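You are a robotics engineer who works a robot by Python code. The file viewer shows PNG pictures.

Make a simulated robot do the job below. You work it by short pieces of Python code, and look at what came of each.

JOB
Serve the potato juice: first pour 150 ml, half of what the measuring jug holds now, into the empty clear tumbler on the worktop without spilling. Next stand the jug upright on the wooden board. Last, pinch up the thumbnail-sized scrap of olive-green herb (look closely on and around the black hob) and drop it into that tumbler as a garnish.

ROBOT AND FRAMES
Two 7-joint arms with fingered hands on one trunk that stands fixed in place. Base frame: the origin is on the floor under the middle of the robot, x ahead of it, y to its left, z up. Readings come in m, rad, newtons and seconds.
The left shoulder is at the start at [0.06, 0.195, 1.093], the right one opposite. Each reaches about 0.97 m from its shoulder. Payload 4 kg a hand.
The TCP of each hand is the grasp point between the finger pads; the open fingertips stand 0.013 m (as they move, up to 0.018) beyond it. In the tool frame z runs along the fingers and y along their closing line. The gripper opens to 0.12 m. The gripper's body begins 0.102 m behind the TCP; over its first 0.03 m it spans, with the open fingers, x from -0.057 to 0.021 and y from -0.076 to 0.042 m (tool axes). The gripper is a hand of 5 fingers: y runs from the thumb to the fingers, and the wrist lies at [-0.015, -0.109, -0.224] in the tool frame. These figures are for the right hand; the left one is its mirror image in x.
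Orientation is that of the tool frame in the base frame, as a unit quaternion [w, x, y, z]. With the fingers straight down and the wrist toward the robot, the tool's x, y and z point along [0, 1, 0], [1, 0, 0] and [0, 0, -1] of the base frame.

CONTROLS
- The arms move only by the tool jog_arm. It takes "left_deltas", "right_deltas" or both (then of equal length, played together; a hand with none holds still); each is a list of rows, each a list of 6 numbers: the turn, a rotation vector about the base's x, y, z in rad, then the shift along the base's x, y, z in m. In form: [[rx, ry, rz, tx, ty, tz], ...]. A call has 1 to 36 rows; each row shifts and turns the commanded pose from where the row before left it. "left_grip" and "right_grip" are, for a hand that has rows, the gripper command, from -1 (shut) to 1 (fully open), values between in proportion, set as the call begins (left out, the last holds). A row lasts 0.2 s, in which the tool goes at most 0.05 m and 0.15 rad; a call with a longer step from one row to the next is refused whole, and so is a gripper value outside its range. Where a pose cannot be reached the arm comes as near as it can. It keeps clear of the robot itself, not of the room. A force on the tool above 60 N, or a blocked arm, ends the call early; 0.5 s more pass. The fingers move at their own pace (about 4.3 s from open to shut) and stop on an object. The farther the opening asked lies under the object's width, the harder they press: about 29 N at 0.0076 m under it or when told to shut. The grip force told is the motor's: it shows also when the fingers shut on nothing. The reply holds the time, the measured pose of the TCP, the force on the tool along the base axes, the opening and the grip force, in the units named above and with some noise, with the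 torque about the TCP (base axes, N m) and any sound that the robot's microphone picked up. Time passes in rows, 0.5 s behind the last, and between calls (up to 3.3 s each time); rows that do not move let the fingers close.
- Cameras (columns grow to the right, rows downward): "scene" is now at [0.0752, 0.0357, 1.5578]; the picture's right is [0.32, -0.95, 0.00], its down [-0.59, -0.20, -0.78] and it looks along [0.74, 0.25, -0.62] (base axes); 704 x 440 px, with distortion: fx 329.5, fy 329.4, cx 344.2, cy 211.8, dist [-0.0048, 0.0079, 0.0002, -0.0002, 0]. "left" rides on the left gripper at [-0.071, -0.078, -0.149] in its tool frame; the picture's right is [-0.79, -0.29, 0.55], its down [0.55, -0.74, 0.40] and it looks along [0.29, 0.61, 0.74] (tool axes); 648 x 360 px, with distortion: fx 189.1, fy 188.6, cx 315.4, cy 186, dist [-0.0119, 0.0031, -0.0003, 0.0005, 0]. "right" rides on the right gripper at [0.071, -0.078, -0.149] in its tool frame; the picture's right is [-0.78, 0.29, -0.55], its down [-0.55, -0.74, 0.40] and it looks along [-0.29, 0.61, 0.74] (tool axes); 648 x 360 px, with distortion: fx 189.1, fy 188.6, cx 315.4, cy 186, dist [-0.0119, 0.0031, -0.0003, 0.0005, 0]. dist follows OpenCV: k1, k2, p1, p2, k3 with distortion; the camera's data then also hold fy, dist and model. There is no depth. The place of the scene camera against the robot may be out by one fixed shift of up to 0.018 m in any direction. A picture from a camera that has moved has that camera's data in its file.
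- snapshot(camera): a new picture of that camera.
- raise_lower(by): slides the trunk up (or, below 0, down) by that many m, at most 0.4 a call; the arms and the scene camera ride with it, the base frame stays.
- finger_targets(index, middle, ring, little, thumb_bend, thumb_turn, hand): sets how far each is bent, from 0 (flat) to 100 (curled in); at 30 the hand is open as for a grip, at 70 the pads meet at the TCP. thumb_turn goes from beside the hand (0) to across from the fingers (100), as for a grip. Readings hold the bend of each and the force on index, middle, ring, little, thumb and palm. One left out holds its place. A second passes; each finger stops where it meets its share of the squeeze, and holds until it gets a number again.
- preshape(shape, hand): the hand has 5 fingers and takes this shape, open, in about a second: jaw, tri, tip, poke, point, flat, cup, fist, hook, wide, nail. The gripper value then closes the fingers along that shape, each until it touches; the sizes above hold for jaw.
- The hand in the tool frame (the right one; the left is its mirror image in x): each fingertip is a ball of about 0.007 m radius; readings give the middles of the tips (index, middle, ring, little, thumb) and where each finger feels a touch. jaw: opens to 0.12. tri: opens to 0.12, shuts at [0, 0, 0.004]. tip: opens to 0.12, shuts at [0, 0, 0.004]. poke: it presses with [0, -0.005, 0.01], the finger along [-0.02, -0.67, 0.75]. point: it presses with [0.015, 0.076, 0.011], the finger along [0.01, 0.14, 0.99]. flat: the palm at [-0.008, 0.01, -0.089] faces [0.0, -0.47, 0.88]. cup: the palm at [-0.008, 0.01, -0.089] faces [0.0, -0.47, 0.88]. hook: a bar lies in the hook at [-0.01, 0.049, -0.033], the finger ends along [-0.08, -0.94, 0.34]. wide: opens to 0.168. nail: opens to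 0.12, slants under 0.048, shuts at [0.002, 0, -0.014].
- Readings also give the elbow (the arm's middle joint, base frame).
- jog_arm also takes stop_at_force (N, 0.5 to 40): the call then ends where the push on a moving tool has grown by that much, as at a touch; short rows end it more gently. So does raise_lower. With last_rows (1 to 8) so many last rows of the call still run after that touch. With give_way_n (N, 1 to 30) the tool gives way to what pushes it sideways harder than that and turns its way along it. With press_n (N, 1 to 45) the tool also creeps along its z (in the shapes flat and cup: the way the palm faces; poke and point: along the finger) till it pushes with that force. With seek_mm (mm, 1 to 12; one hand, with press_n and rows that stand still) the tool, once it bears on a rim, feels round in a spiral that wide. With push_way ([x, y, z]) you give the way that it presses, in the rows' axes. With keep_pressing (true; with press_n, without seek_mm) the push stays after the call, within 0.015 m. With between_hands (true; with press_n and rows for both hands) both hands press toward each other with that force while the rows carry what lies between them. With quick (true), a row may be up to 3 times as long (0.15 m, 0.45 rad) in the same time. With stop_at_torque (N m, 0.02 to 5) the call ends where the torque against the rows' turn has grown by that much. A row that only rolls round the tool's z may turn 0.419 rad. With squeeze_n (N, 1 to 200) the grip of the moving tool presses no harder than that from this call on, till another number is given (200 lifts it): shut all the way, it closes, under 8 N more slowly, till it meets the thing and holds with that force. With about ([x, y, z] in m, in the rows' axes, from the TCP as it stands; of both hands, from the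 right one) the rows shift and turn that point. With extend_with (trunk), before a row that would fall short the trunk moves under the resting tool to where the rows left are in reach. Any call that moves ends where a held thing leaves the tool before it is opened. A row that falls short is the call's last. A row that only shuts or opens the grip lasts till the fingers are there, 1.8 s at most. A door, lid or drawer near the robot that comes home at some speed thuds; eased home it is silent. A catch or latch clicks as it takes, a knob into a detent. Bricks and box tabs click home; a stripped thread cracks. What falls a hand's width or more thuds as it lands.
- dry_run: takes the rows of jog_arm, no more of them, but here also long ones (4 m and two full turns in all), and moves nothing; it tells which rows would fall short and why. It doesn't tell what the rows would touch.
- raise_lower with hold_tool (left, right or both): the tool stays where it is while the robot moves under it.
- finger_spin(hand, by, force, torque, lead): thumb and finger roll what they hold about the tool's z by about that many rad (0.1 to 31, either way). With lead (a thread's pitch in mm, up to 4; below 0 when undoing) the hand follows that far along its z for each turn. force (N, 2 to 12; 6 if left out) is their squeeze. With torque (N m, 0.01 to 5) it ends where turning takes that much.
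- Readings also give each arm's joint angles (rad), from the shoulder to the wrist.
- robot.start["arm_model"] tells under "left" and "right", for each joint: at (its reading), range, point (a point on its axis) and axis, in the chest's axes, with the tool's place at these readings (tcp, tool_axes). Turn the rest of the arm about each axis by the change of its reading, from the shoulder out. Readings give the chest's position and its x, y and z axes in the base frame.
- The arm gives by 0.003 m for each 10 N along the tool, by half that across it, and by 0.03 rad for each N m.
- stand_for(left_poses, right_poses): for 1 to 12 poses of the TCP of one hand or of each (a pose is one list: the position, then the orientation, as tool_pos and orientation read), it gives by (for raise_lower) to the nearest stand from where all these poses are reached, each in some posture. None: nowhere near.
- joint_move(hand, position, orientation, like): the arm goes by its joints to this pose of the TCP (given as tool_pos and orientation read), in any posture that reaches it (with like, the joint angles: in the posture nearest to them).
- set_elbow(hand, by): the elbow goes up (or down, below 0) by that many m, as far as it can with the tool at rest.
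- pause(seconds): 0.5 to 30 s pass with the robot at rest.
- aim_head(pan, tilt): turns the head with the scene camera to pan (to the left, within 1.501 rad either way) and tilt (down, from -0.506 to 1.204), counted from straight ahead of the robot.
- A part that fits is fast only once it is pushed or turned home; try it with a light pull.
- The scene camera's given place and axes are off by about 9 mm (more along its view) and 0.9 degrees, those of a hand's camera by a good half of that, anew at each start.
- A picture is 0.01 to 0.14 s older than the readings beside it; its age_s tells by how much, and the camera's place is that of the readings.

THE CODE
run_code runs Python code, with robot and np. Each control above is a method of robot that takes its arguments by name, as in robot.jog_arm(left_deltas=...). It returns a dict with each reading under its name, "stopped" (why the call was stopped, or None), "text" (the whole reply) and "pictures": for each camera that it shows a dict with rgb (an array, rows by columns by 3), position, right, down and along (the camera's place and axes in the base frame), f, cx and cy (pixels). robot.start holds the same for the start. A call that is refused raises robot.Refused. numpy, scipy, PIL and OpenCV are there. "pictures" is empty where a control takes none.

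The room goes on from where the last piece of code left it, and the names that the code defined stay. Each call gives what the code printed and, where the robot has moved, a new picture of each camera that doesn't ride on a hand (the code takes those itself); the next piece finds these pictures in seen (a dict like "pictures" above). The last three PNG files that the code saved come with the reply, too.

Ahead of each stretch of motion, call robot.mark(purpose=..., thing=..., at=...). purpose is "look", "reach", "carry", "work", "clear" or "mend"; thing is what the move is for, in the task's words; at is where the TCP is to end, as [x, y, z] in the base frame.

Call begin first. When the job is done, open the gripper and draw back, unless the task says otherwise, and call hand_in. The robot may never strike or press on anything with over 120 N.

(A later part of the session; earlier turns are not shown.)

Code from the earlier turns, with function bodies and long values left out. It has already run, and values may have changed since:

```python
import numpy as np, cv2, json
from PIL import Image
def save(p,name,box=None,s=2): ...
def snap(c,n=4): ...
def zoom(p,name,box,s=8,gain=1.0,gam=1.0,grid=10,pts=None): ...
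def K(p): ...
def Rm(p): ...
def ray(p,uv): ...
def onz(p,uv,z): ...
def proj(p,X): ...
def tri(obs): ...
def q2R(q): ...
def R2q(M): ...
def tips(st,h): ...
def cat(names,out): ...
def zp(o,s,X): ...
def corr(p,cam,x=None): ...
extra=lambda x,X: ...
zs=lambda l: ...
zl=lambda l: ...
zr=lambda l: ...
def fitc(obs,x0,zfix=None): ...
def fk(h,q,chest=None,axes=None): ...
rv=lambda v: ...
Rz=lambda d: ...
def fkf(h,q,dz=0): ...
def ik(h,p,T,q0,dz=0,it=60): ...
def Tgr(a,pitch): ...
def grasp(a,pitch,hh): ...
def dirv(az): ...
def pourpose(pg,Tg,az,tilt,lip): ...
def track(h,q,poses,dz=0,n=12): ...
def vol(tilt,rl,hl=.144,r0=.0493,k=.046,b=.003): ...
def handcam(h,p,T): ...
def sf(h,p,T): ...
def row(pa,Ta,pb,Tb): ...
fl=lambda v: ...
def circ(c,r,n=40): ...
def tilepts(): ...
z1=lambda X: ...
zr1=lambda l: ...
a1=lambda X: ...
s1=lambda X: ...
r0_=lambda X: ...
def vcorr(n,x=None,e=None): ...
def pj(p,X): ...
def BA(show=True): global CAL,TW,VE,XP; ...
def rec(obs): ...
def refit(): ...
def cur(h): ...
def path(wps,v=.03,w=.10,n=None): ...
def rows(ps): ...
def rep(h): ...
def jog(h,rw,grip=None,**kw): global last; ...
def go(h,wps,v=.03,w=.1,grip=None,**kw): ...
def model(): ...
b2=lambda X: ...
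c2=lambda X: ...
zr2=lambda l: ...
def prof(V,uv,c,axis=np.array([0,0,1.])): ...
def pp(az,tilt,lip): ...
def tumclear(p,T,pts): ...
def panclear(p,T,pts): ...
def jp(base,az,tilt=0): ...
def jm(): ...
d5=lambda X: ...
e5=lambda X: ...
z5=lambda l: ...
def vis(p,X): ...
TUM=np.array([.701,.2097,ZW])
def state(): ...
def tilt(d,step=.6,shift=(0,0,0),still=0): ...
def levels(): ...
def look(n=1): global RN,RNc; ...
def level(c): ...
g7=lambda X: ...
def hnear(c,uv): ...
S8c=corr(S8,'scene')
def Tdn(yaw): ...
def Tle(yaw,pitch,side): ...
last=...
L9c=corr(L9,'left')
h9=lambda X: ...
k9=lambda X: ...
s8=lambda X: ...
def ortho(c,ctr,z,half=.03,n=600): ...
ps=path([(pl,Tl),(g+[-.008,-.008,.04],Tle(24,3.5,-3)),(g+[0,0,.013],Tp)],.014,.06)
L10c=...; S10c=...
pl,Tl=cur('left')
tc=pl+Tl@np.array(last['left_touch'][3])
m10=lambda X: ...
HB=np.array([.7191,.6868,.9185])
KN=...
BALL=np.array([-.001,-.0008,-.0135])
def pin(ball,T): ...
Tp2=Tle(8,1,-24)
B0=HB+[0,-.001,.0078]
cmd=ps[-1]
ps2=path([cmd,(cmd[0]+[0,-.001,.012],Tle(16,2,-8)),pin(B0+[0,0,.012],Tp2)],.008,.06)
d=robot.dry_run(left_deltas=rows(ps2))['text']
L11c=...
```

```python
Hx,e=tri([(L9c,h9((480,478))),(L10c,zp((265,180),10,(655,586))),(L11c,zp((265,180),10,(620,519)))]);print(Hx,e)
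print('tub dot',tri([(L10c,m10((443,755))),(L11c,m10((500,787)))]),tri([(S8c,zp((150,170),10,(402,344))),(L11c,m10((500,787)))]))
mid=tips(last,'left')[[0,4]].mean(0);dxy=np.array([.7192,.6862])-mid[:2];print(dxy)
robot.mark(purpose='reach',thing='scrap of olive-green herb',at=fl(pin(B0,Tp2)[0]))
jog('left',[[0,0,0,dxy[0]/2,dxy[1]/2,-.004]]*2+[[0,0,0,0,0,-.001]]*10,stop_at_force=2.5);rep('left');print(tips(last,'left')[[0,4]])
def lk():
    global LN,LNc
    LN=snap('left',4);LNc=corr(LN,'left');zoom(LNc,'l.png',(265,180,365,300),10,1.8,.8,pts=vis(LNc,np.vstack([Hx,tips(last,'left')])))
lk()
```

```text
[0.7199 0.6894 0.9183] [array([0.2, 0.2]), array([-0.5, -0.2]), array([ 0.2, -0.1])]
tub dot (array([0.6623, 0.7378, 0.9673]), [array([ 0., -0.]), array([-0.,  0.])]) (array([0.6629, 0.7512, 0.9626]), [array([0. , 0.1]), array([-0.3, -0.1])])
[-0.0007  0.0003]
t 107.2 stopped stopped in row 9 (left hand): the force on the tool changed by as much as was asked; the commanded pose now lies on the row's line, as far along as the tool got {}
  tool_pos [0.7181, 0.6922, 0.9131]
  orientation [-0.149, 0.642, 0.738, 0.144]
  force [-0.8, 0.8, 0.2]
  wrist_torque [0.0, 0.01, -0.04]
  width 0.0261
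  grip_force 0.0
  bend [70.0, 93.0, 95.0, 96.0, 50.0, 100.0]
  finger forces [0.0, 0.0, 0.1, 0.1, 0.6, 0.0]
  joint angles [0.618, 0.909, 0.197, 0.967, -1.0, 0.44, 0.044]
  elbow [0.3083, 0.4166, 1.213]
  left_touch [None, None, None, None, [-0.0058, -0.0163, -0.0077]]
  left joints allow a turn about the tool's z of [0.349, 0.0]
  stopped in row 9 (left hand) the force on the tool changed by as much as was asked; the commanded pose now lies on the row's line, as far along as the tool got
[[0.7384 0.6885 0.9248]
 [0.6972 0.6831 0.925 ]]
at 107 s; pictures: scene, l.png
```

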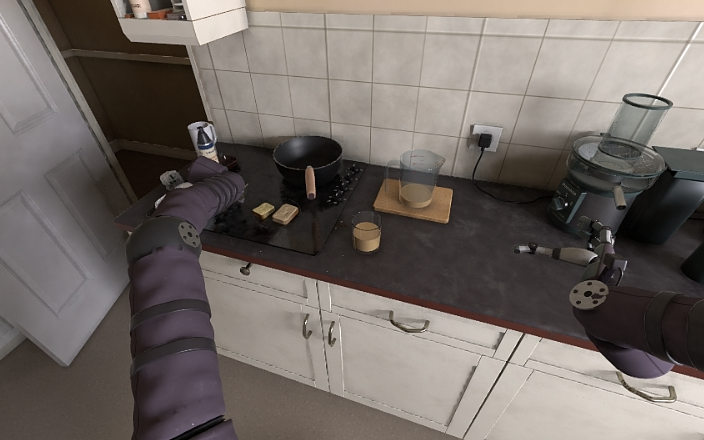

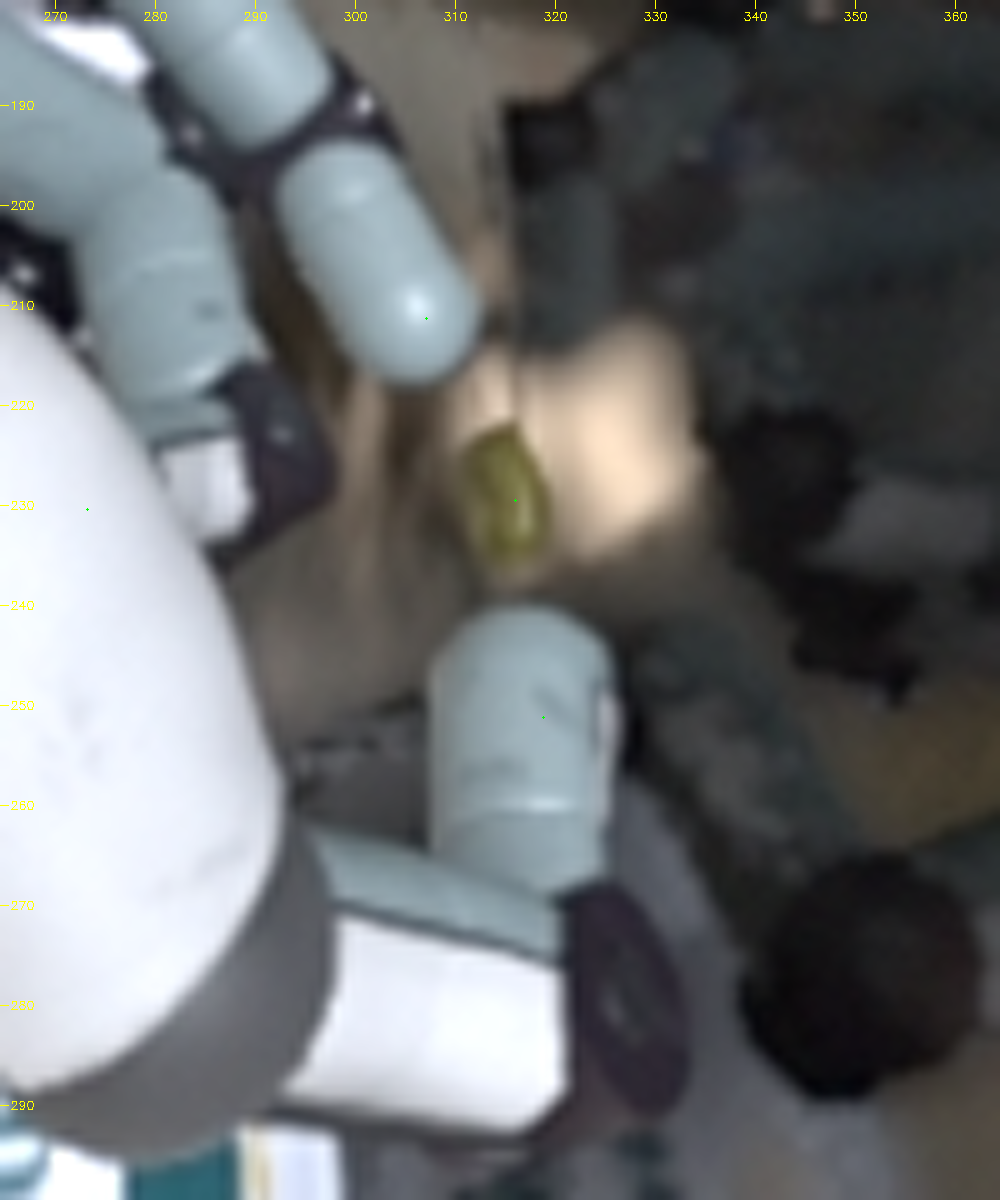

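```python
pl,Tl=cur('left');tc=pl+Tl@np.array(last['left_touch'][4]);print(tc)
uv=zp((265,180),10,(507,497))
off=proj(LNc,tips(last,'left')[[0,4]])-np.array([zp((265,180),10,(409,308)),zp((265,180),10,(524,704))]);print(off)
for z in (.918,.919,.920):
    H=onz(LNc,np.array(uv)+off.mean(0),z);print(H,'lateral from nail corner',(H-tc)@dirv(98),'along from mid',(H-tips(last,'left')[[0,4]].mean(0))@dirv(8))
print(onz(L11c,zp((265,180),10,(620,519)),.919),onz(L10c,zp((265,180),10,(655,586)),.919),onz(L9c,h9((480,478)),.919))
Image.fromarray(np.hstack([ortho(c,Hx,.919,.02,400) for c in (L9c,L10c,L11c,LNc)])).save('o.png')
```

```text
[0.703  0.6817 0.9174]
[[1.7309 1.0222]
 [1.9476 1.3162]]
[0.7186 0.6884 0.918 ] lateral from nail corner 0.004466419993645684 along from mid 0.001138506028791083
[0.718  0.6871 0.919 ] lateral from nail corner 0.0032559141511699944 along from mid 0.00035584926486713207
[0.7174 0.6857 0.92  ] lateral from nail corner 0.0020454083086941955 along from mid -0.00042680749905683435
[0.7195 0.6888 0.919 ] [0.7193 0.6883 0.919 ] [0.72   0.6893 0.919 ]
at 107 s; pictures: o.png
```

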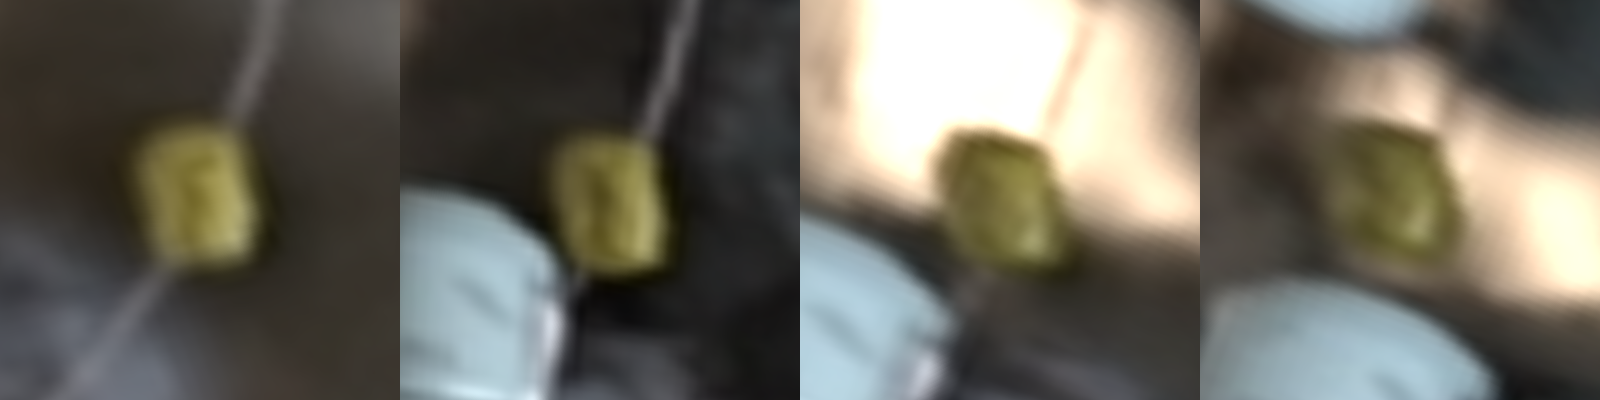

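```python
robot.mark(purpose='work',thing='pinch up the scrap of herb',at=fl(pl+[.0005,.0023,0]))
jog('left',[[0,0,0,.0005,.0023,0]]+[[0]*6]*2,press_n=3,push_way=[0,0,-1]);rep('left');print(tips(last,'left')[[0,4]])
ff=last['left_finger forces']
if ff[3]<1 and ff[2]<1:
    jog('left',[[0]*6]*4,grip=-1,squeeze_n=5,press_n=3,push_way=[0,0,-1]);rep('left');print(last['left_fingertips'],tips(last,'left')[[0,4]])
lk()
```

```text
t 107.9 stopped None {}
  tool_pos [0.7188, 0.6945, 0.9137]
  orientation [-0.15, 0.641, 0.739, 0.146]
  force [-0.8, -1.0, 4.3]
  wrist_torque [-0.02, 0.0, 0.04]
  width 0.0262
  grip_force 0.2
  bend [70.0, 93.0, 95.0, 96.0, 50.0, 100.0]
  finger forces [0.1, 0.0, 0.0, 0.0, 3.5, 0.1]
  joint angles [0.621, 0.915, 0.202, 0.956, -0.998, 0.443, 0.037]
  elbow [0.3094, 0.4188, 1.2076]
  left_mean force [-0.51, -0.89, 2.67]
  left_touch [None, None, None, None, [-0.0064, -0.0161, -0.0067]]
  right_mean force [0.15, 0.28, 0.25]
  left joints allow a turn about the tool's z of [0.349, 0.0]
[[0.7391 0.6908 0.9254]
 [0.6988 0.6848 0.9268]]
t 110.3 stopped None {}
  tool_pos [0.7195, 0.6954, 0.9142]
  orientation [-0.15, 0.641, 0.739, 0.146]
  force [-0.8, -0.6, 3.5]
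  wrist_torque [-0.02, 0.02, -0.02]
  width 0.0076
  grip_force 4.4
  bend [73.0, 99.0, 100.0, 100.0, 53.0, 100.0]
  finger forces [8.2, 0.0, 0.1, 0.1, 7.3, 0.0]
  joint angles [0.623, 0.918, 0.206, 0.949, -0.997, 0.447, 0.03]
  elbow [0.3114, 0.4187, 1.21]
  left_mean force [-0.5, -0.51, 3.17]
  left_touch [[-0.0032, 0.0046, -0.0077], None, None, None, [-0.0031, -0.0079, -0.0066]]
  right_mean force [-0.17, 0.24, -0.14]
  left joints allow a turn about the tool's z of [0.349, 0.0]
[[-0.0027, 0.0101, -0.0129], [0.0075, -0.0063, -0.0672], [0.0237, -0.0074, -0.0755], [0.0383, -0.0081, -0.082], [-0.0015, -0.0121, -0.0153]] [[0.7303 0.6891 0.9251]
 [0.7082 0.6862 0.9273]]
at 110 s; pictures: scene, l.png
```

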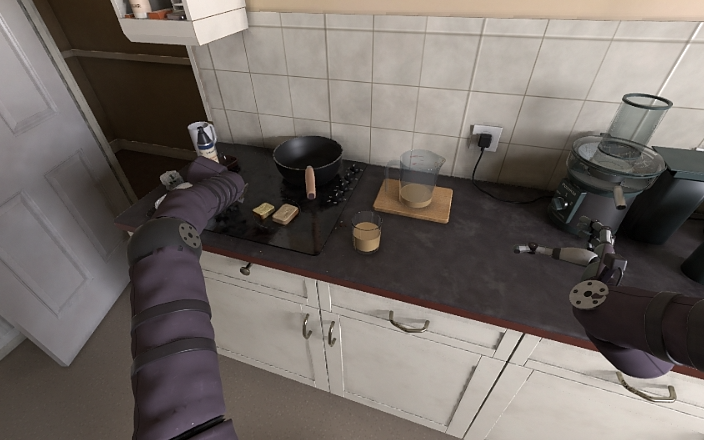

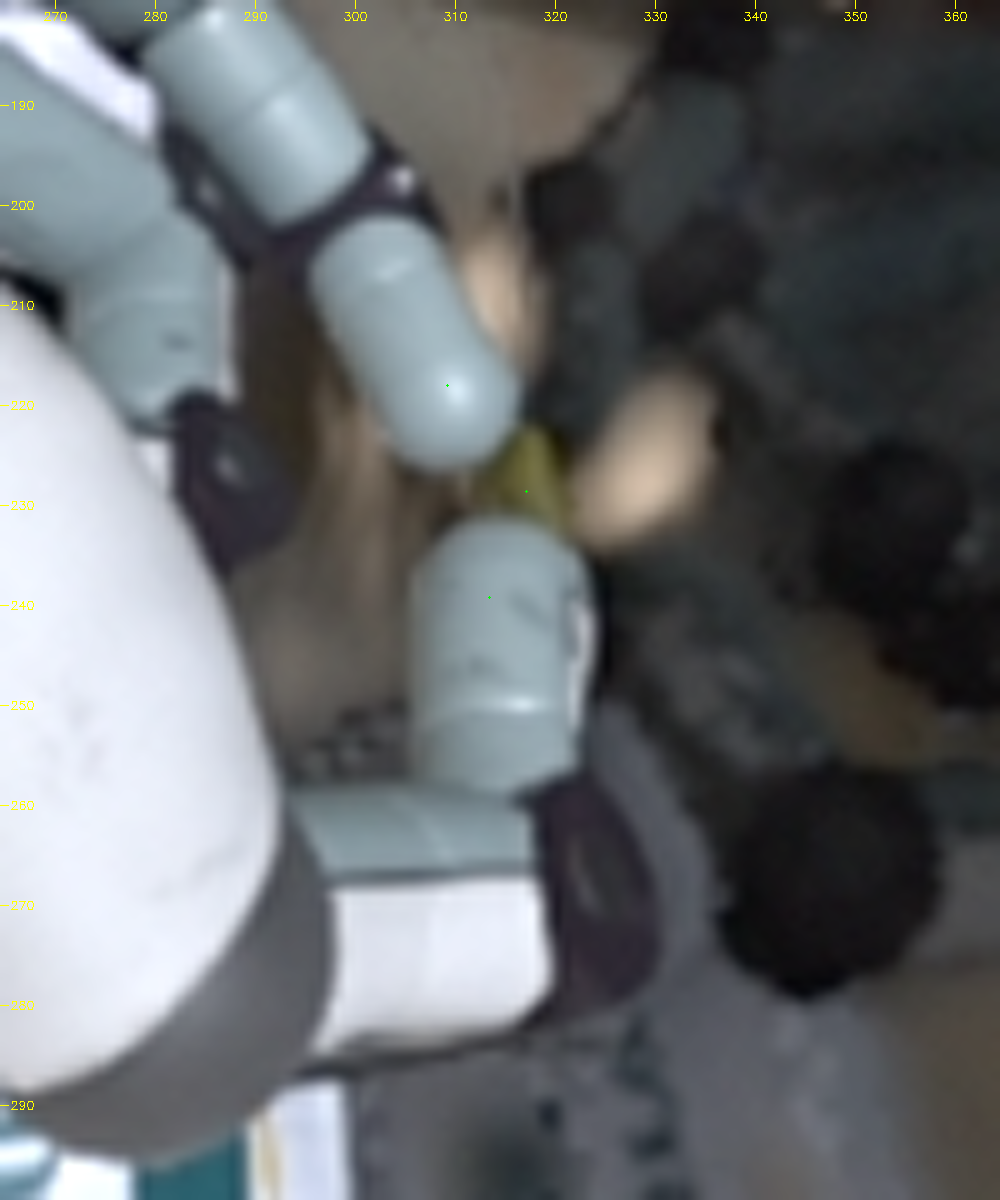

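```python
robot.mark(purpose='carry',thing='scrap of herb to the tumbler',at=[.701,.21,1.01])
jog('left',[[0,0,0,0,0,.004]]+[[0,0,0,0,0,.008]]*2+[[0,0,0,-.002,-.002,.008]]*3);rep('left');print(last['left_fingertips']);lk()
zoom(LNc,'l2.png',(140,120,420,360),4,1.4,.9)
```

```text
t 112.0 stopped None {}
  tool_pos [0.7138, 0.6882, 0.9562]
  orientation [-0.15, 0.641, 0.739, 0.146]
  force [-0.5, 0.1, 0.7]
  wrist_torque [0.07, 0.03, 0.01]
  width 0.0067
  grip_force 3.2
  bend [73.0, 97.0, 99.0, 100.0, 53.0, 100.0]
  finger forces [5.5, 0.0, 0.1, 0.1, 3.1, 0.0]
  joint angles [0.609, 0.831, 0.218, 1.002, -0.97, 0.49, 0.014]
  elbow [0.2978, 0.4133, 1.236]
  left_touch [[-0.0024, 0.0049, -0.0079], None, None, None, [-0.0026, -0.008, -0.0073]]
  left joints allow a turn about the tool's z of [0.349, -1.396]
[[-0.002, 0.0089, -0.0124], [0.0082, -0.0076, -0.0636], [0.0239, -0.0086, -0.074], [0.0377, -0.0089, -0.0797], [-0.0019, -0.0131, -0.0136]]
at 112 s; pictures: scene, l.png, l2.png
```

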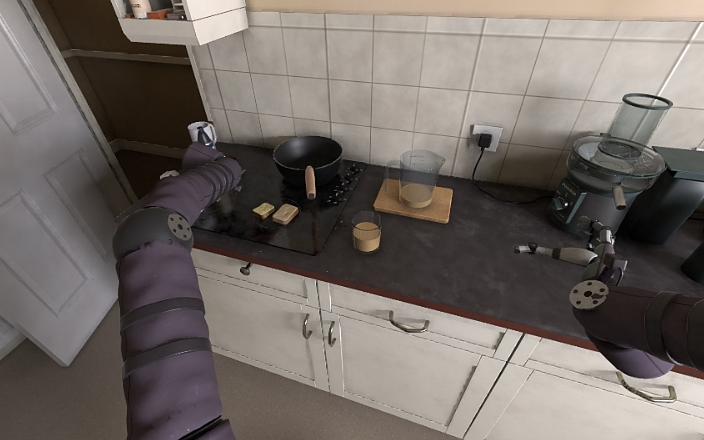

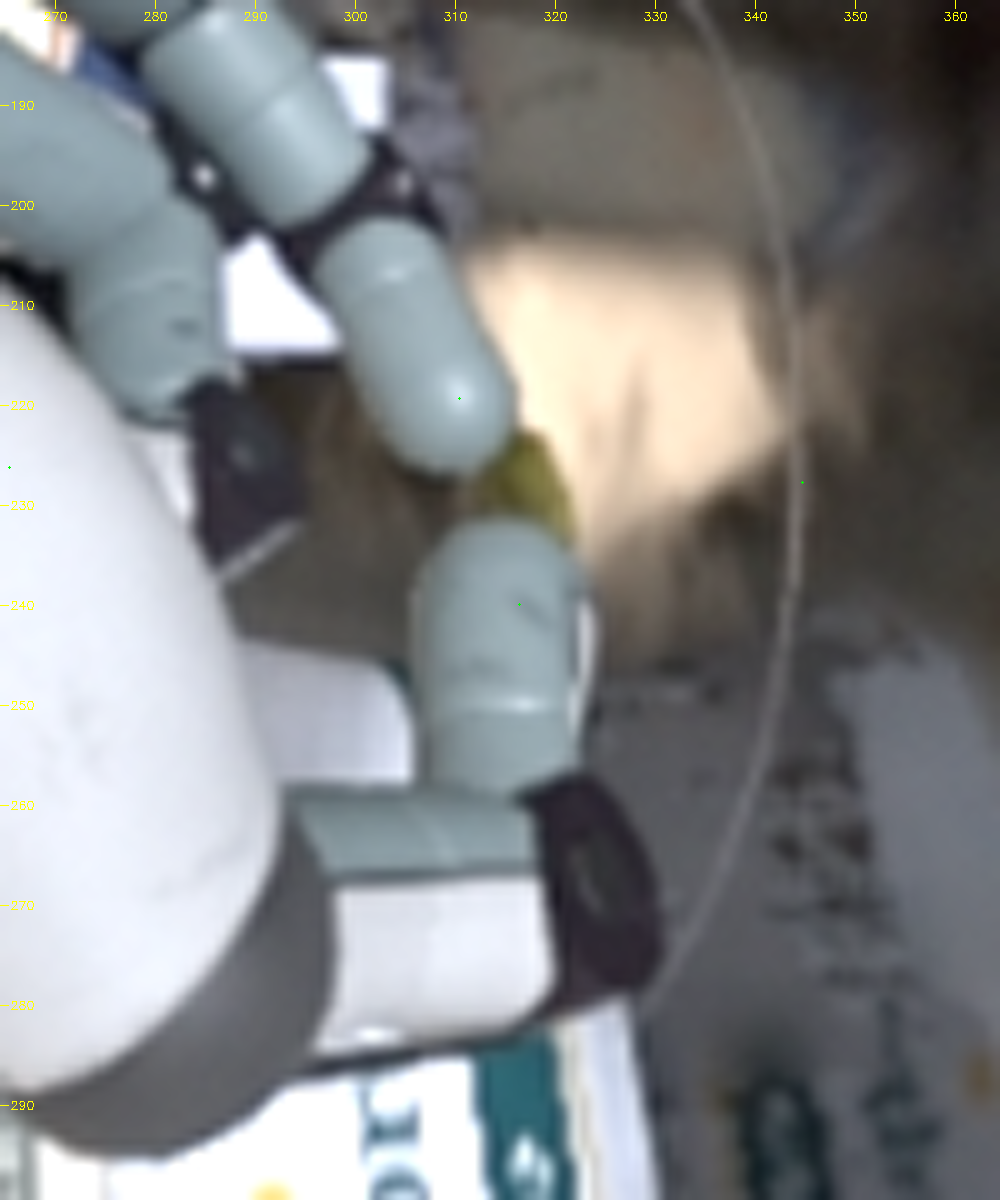

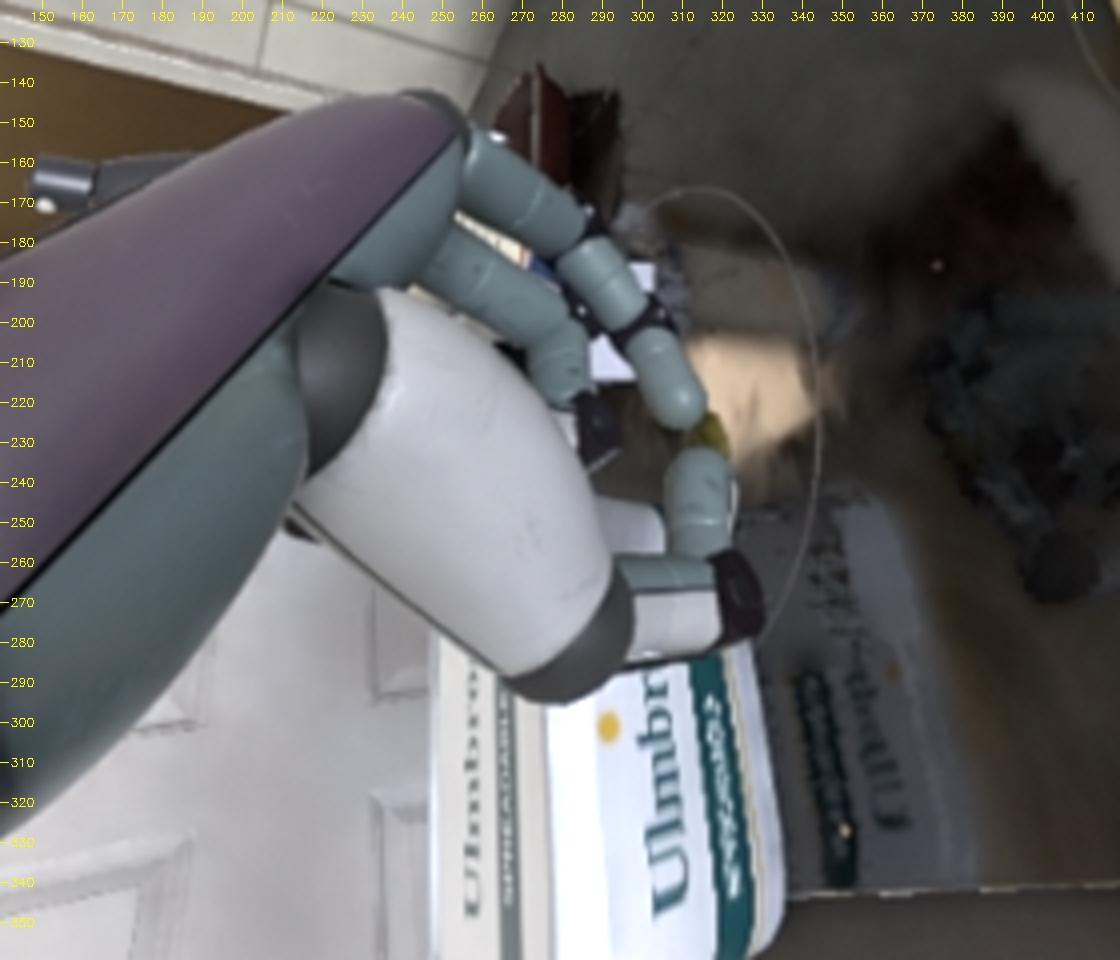

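```python
HT=np.array([-.002,-.0015,-.007]);Td=Tle(0,3,0);pd=np.array([.701,.2097,1.017])-Td@HT
ps=path([cur('left'),(np.array([.675,.585,1.03]),Tle(8,3,-16)),(np.array([.645,.39,1.075]),Tle(4,3,-6)),(np.array([.69,.235,1.05]),Td),(pd,Td)],.02,.06)
d=robot.dry_run(left_deltas=rows(ps))['text'];print(len(ps),d)
if 'every row' in d:
    robot.mark(purpose='carry',thing='scrap of herb to the tumbler',at=fl(pd))
    jog('left',rows(ps));rep('left');print(pd)
    LN=snap('left',4);LNc=corr(LN,'left');SN=snap('scene',3);SNc=corr(SN,'scene')
    p,T=cur('left');hp=p+T@HT;print(hp)
    M=np.vstack([circ(TUM+[0,0,.0905],.040),hp,[hp[0],hp[1],.962],[hp[0],hp[1],1.0015]])
    zoom(LNc,'l.png',(240,150,420,310),7,1.5,.9,pts=vis(LNc,M));zoom(SNc,'s.png',(320,170,420,270),10,1.5,.9,pts=vis(SNc,M))
```

```text
31 every row is in reach
left fingertips at the last pose, as now bent (base frame): [[0.711, 0.21, 1.024], [0.692, 0.22, 1.074], [0.691, 0.236, 1.084], [0.69, 0.25, 1.09], [0.689, 0.211, 1.024]]
t 119.1 stopped None {}
  tool_pos [0.7028, 0.2127, 1.0097]
  orientation [0.018, 0.708, 0.706, 0.015]
  force [0.2, 1.0, 0.3]
  wrist_torque [-0.04, 0.05, -0.03]
  width 0.0067
  grip_force 3.0
  bend [73.0, 97.0, 99.0, 100.0, 53.0, 100.0]
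  finger forces [4.7, 0.0, 0.0, 0.0, 3.1, 0.1]
  joint angles [0.045, 0.459, 0.15, 1.827, -1.229, 0.394, 0.997]
  elbow [0.2525, 0.3, 1.3741]
  left_touch [[-0.0016, 0.0048, -0.0083], None, None, None, [-0.0022, -0.0079, -0.0067]]
  left joints allow a turn about the tool's z of [2.094, -2.269]
[0.7029 0.2117 1.0101]
[0.701  0.2107 1.0166]
at 119 s; pictures: scene, l.png, s.png
```

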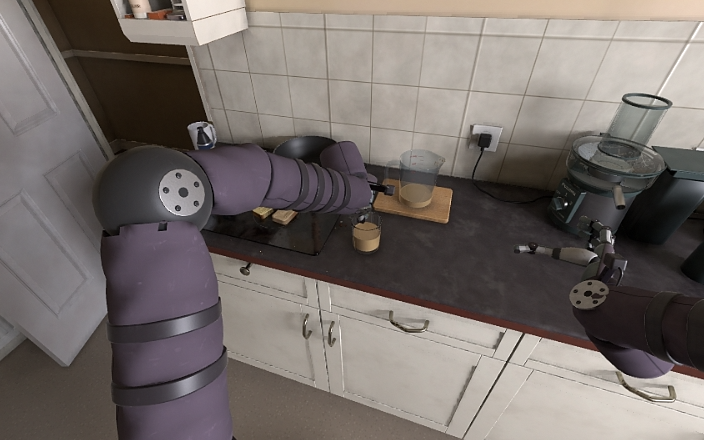

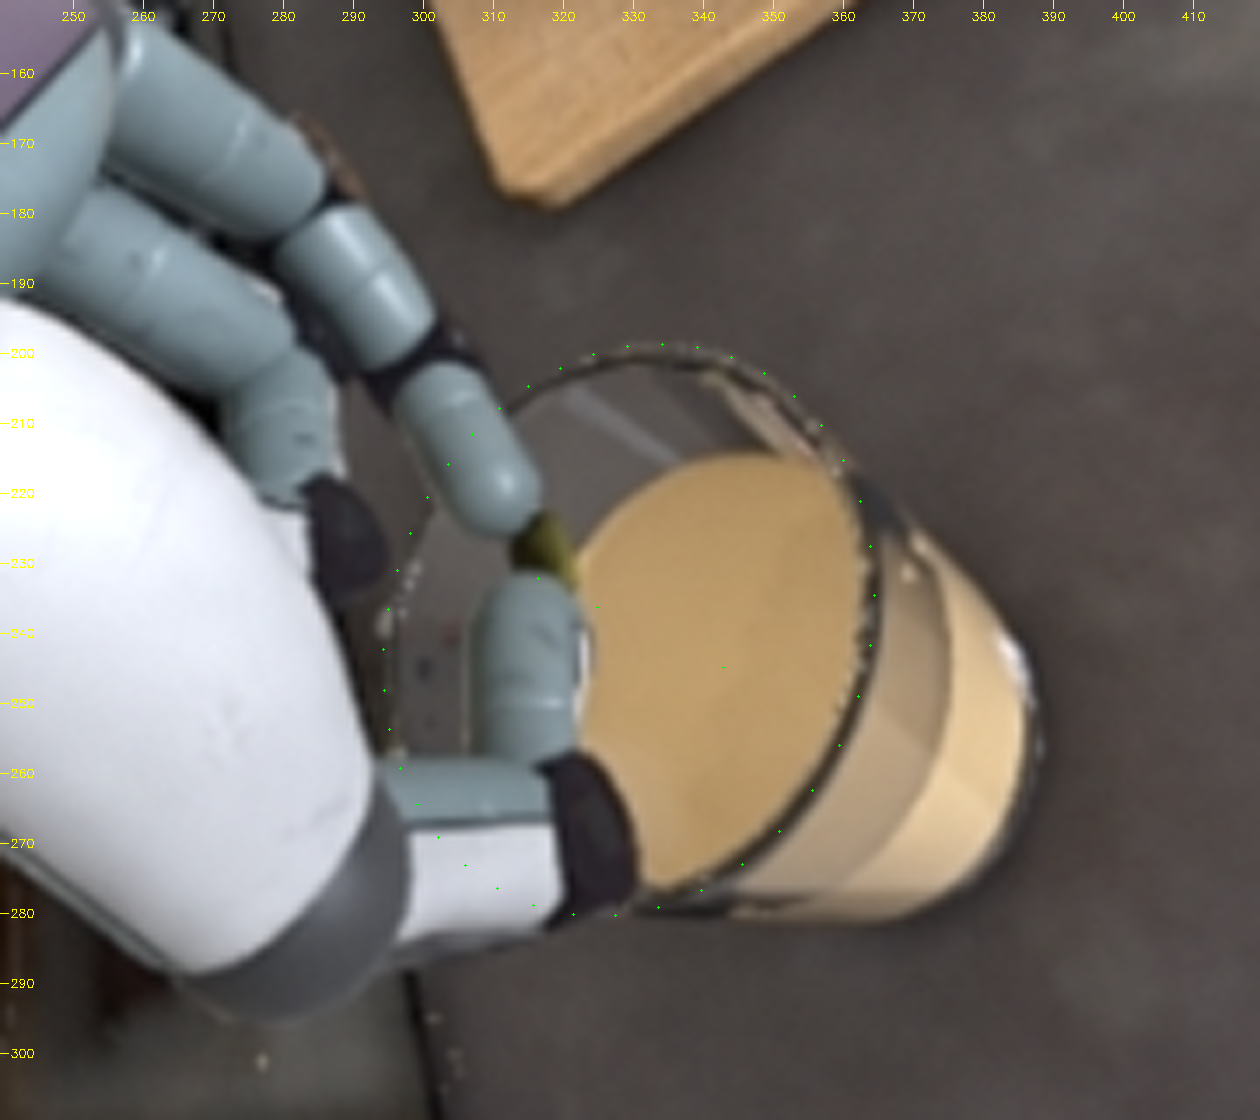

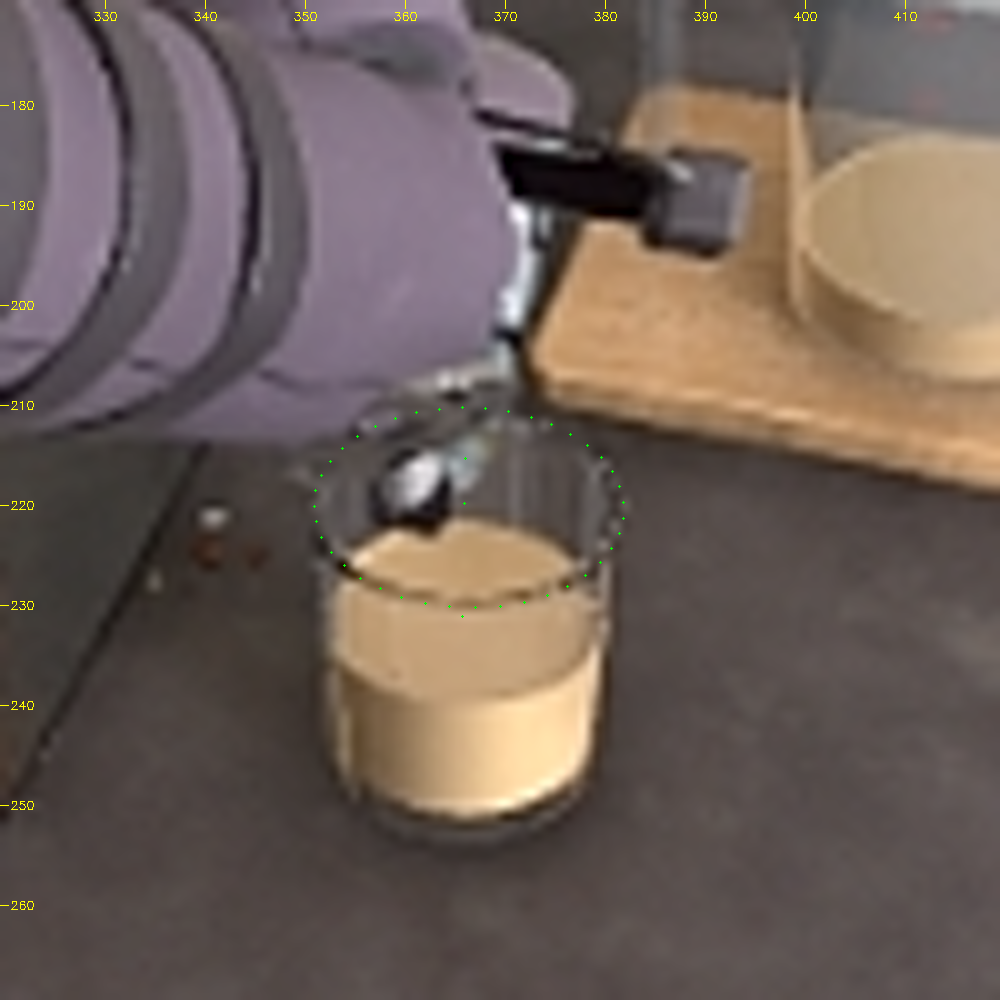

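```python
robot.mark(purpose='clear',thing='scrap of herb, dropped into the tumbler',at=[.52,.30,1.17])
jog('left',[[0]*6]*2,grip=.035/.06-1);rep('left')
LN=snap('left',2);LNc=corr(LN,'left');SN=snap('scene',2);SNc=corr(SN,'scene')
zoom(LNc,'l.png',(240,150,420,310),7,1.5,.9);zoom(SNc,'s.png',(320,170,420,270),10,1.5,.9)
```

```text
t 120.4 stopped None {}
  tool_pos [0.7028, 0.2129, 1.0097]
  orientation [0.018, 0.708, 0.706, 0.015]
  force [-0.1, 0.5, 0.5]
  wrist_torque [0.0, -0.01, 0.01]
  width 0.0347
  grip_force 0.0
  bend [67.0, 93.0, 95.0, 96.0, 46.0, 100.0]
  finger forces [0.0, 0.0, 0.0, 0.0, 0.1, 0.0]
  joint angles [0.045, 0.459, 0.15, 1.827, -1.229, 0.394, 0.997]
  elbow [0.2525, 0.3, 1.3741]
  left_mean force [-0.01, -0.21, 0.0]
  right_mean force [-0.09, 0.02, -0.03]
  left joints allow a turn about the tool's z of [2.094, -2.269]
at 120 s; pictures: scene, l.png, s.png
```

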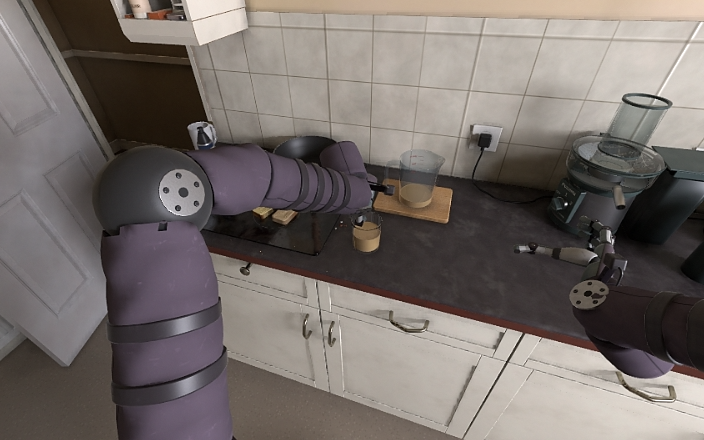

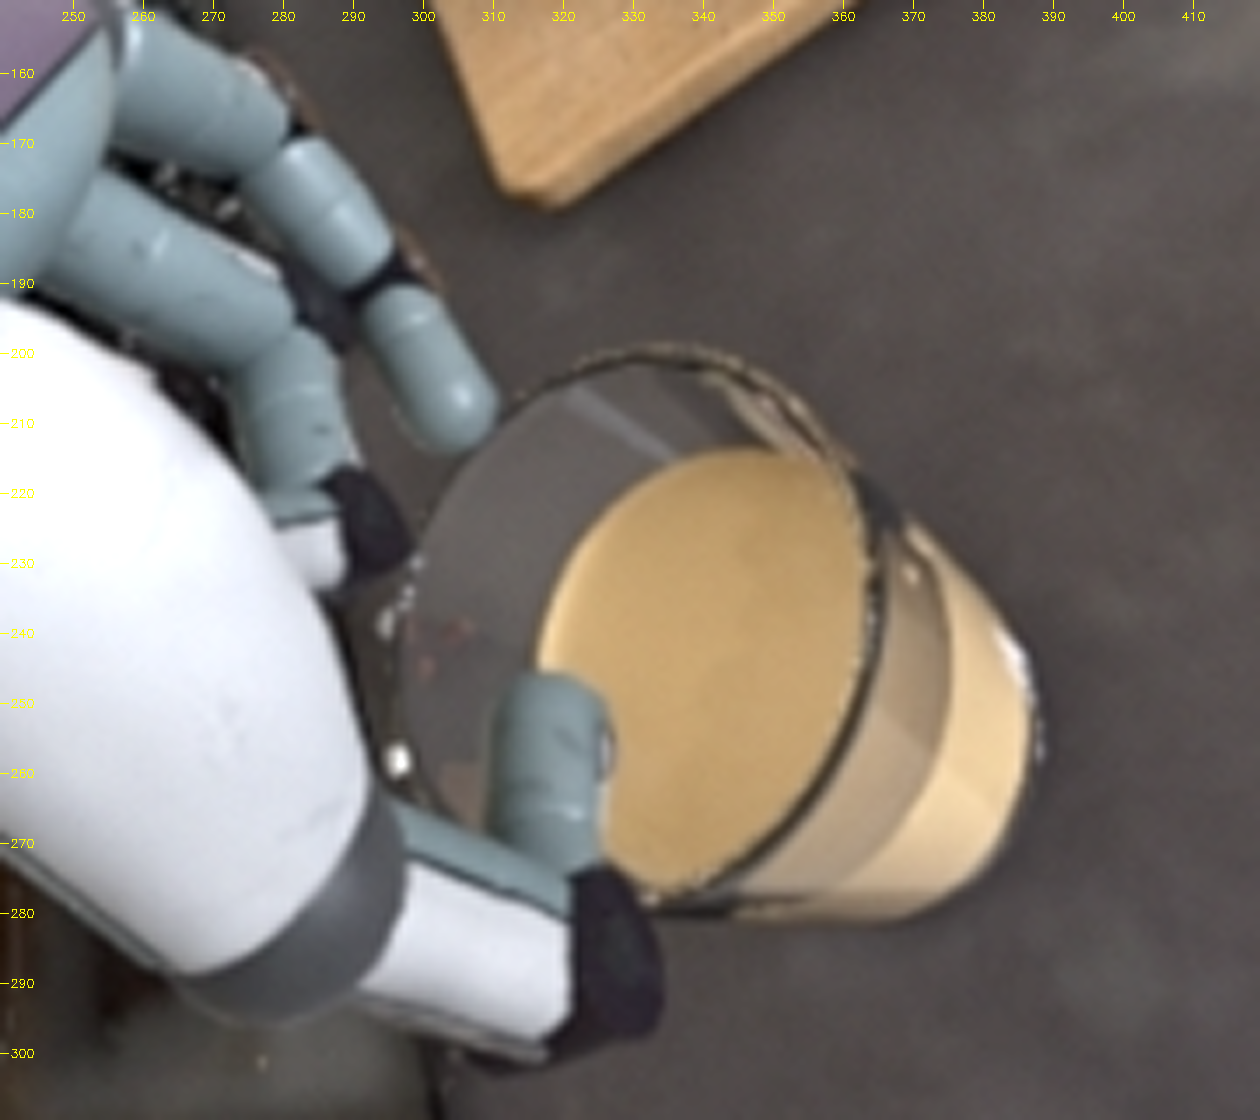

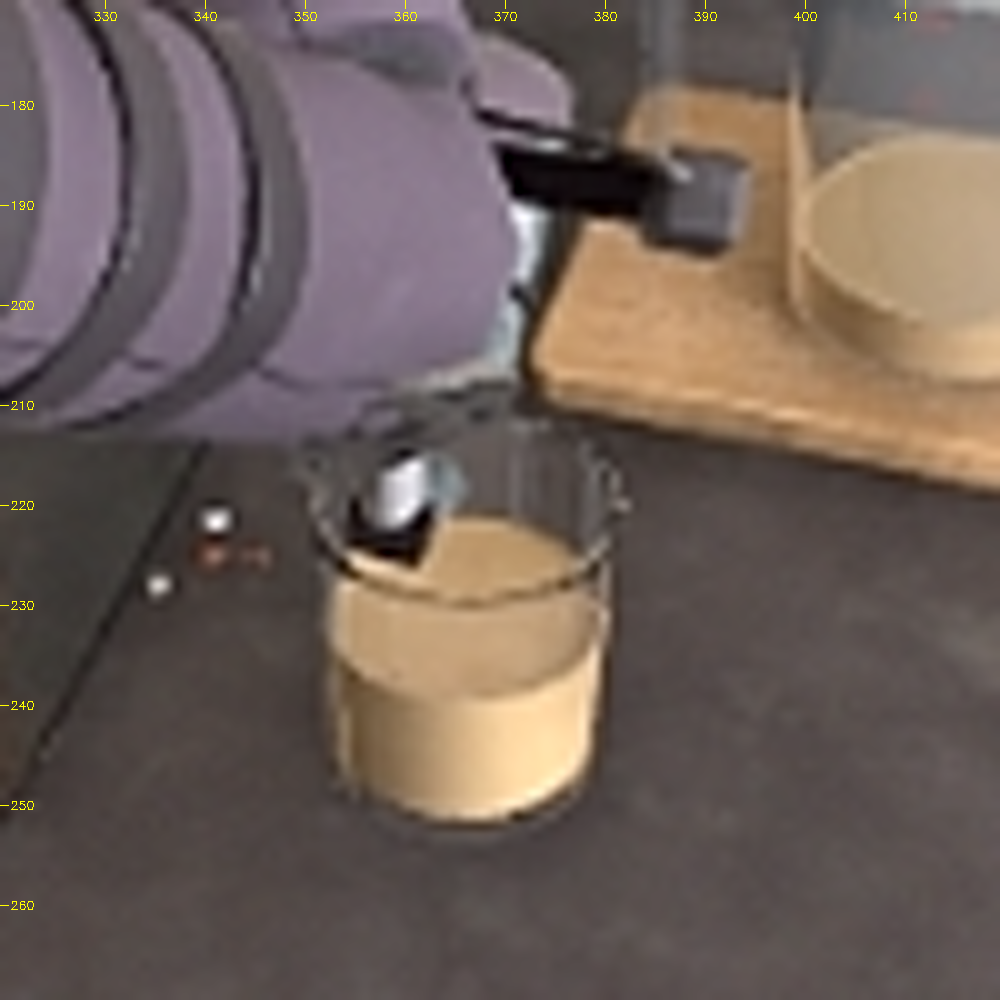

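```python
RN=snap('right',6);RNc=corr(RN,'right');print(pj(RNc,TUM+[0,0,.1]))
zoom(RNc,'r.png',(100,200,360,360),5,1.4,.9)
LN=snap('left',6);LNc=corr(LN,'left');zoom(LNc,'l.png',(0,0,648,360),2.3,1.5,.9,grid=20)
```

```text
[[167.65   443.9458]]
at 120 s; pictures: r.png, l.png
```

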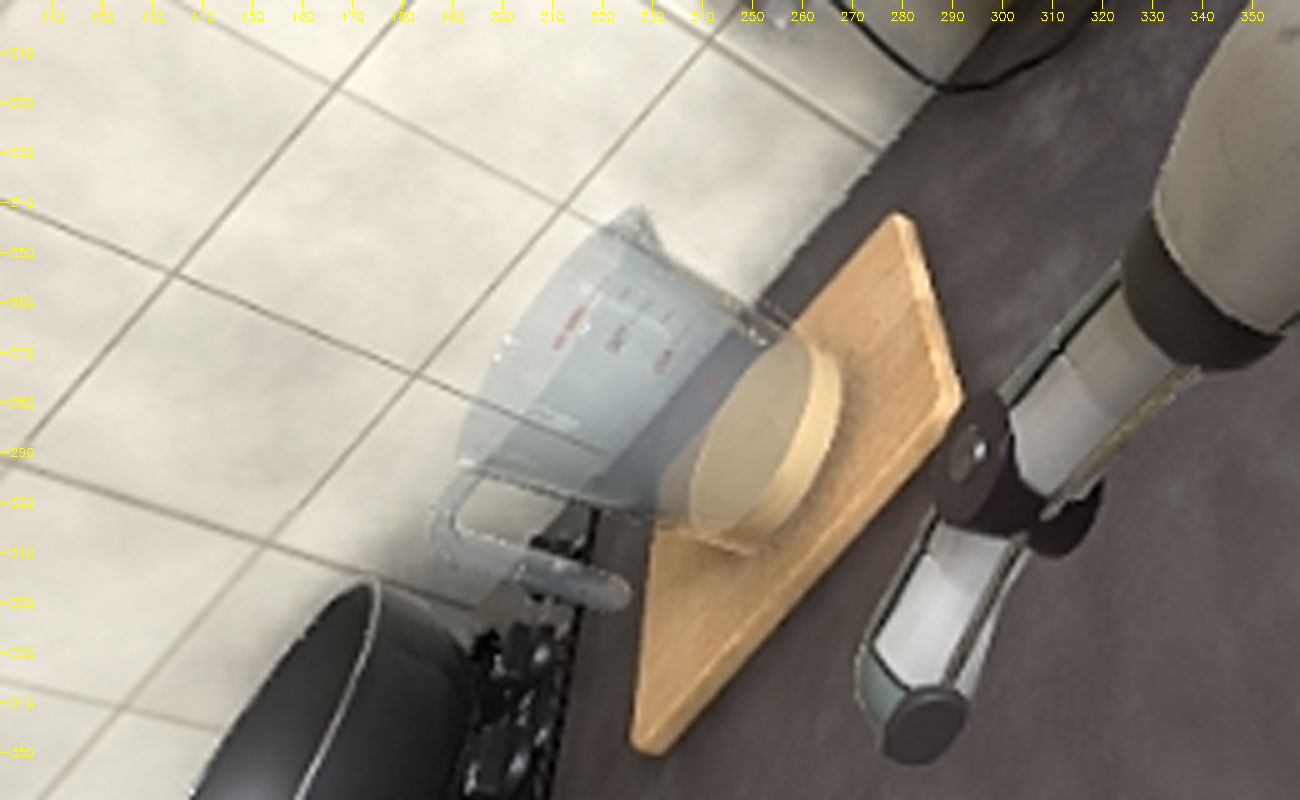

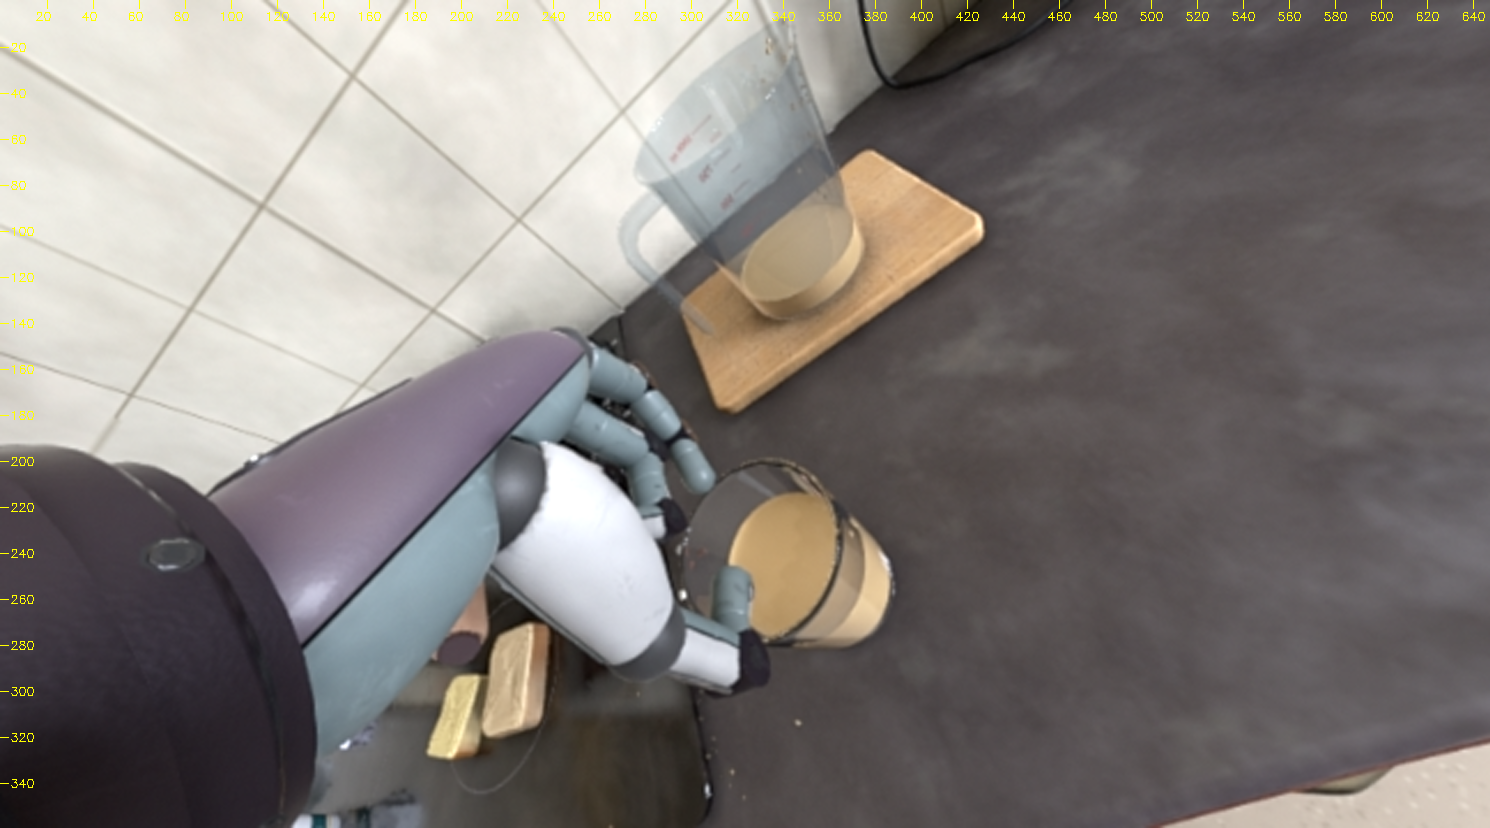

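```python
p,T=cur('left');end=np.array([.42,.45,1.13])
first=[[0,0,0,0,0,.015],[0,0,0,-.002,0,.02],[0,0,0,-.006,.003,.022],[0,0,0,-.012,.008,.02],[0,0,0,-.018,.014,.014]]
rem=end-p-np.sum(first,0)[3:];wt=np.array([1]*10+[.66,.33]);wt/=wt.sum()
rw=first+[fl(np.r_[0,0,0,rem*w]) for w in wt]
d=robot.dry_run(left_deltas=rw)['text'];print(d)
if 'every row' in d:
    robot.mark(purpose='clear',thing='tumbler',at=fl(end))
    jog('left',rw,grip=1);rep('left')
    SN=snap('scene',8);SNc=corr(SN,'scene');LN=snap('left',4)
    zoom(SNc,'s.png',(140,110,480,290),4.4,1.6,.85)
    zoom(S8c,'a.png',(145,150,245,240),7,1.4,.9);zoom(SNc,'b.png',(145,150,245,240),7,1.4,.9);cat(['a.png','b.png'],'c1.png')
    zoom(SNc,'s.png',(140,110,480,290),4.4,1.6,.85)
    zoom(LN,'l.png',(200,0,560,340),3.3,1.5,.9,grid=20)
```

```text
every row is in reach
left fingertips at the last pose, as now bent (base frame): [[0.443, 0.449, 1.146], [0.409, 0.459, 1.187], [0.406, 0.474, 1.197], [0.405, 0.488, 1.204], [0.394, 0.449, 1.144]]
t 124.4 stopped None {}
  tool_pos [0.4183, 0.4512, 1.1307]
  orientation [0.018, 0.708, 0.706, 0.015]
  force [-0.6, -0.1, 0.3]
  wrist_torque [-0.04, 0.0, 0.02]
  width 0.1127
  grip_force 0.1
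  bend [30.0, 93.0, 95.0, 96.0, 35.0, 100.0]
  finger forces [0.0, 0.0, 0.0, 0.0, 0.0, 0.0]
  joint angles [0.255, -0.321, -0.103, 2.035, -0.073, 0.665, -0.457]
  elbow [-0.0152, 0.2995, 1.423]
  left joints allow a turn about the tool's z of [2.793, -2.618]
at 130 s; pictures: scene, c1.png, s.png, l.png
```

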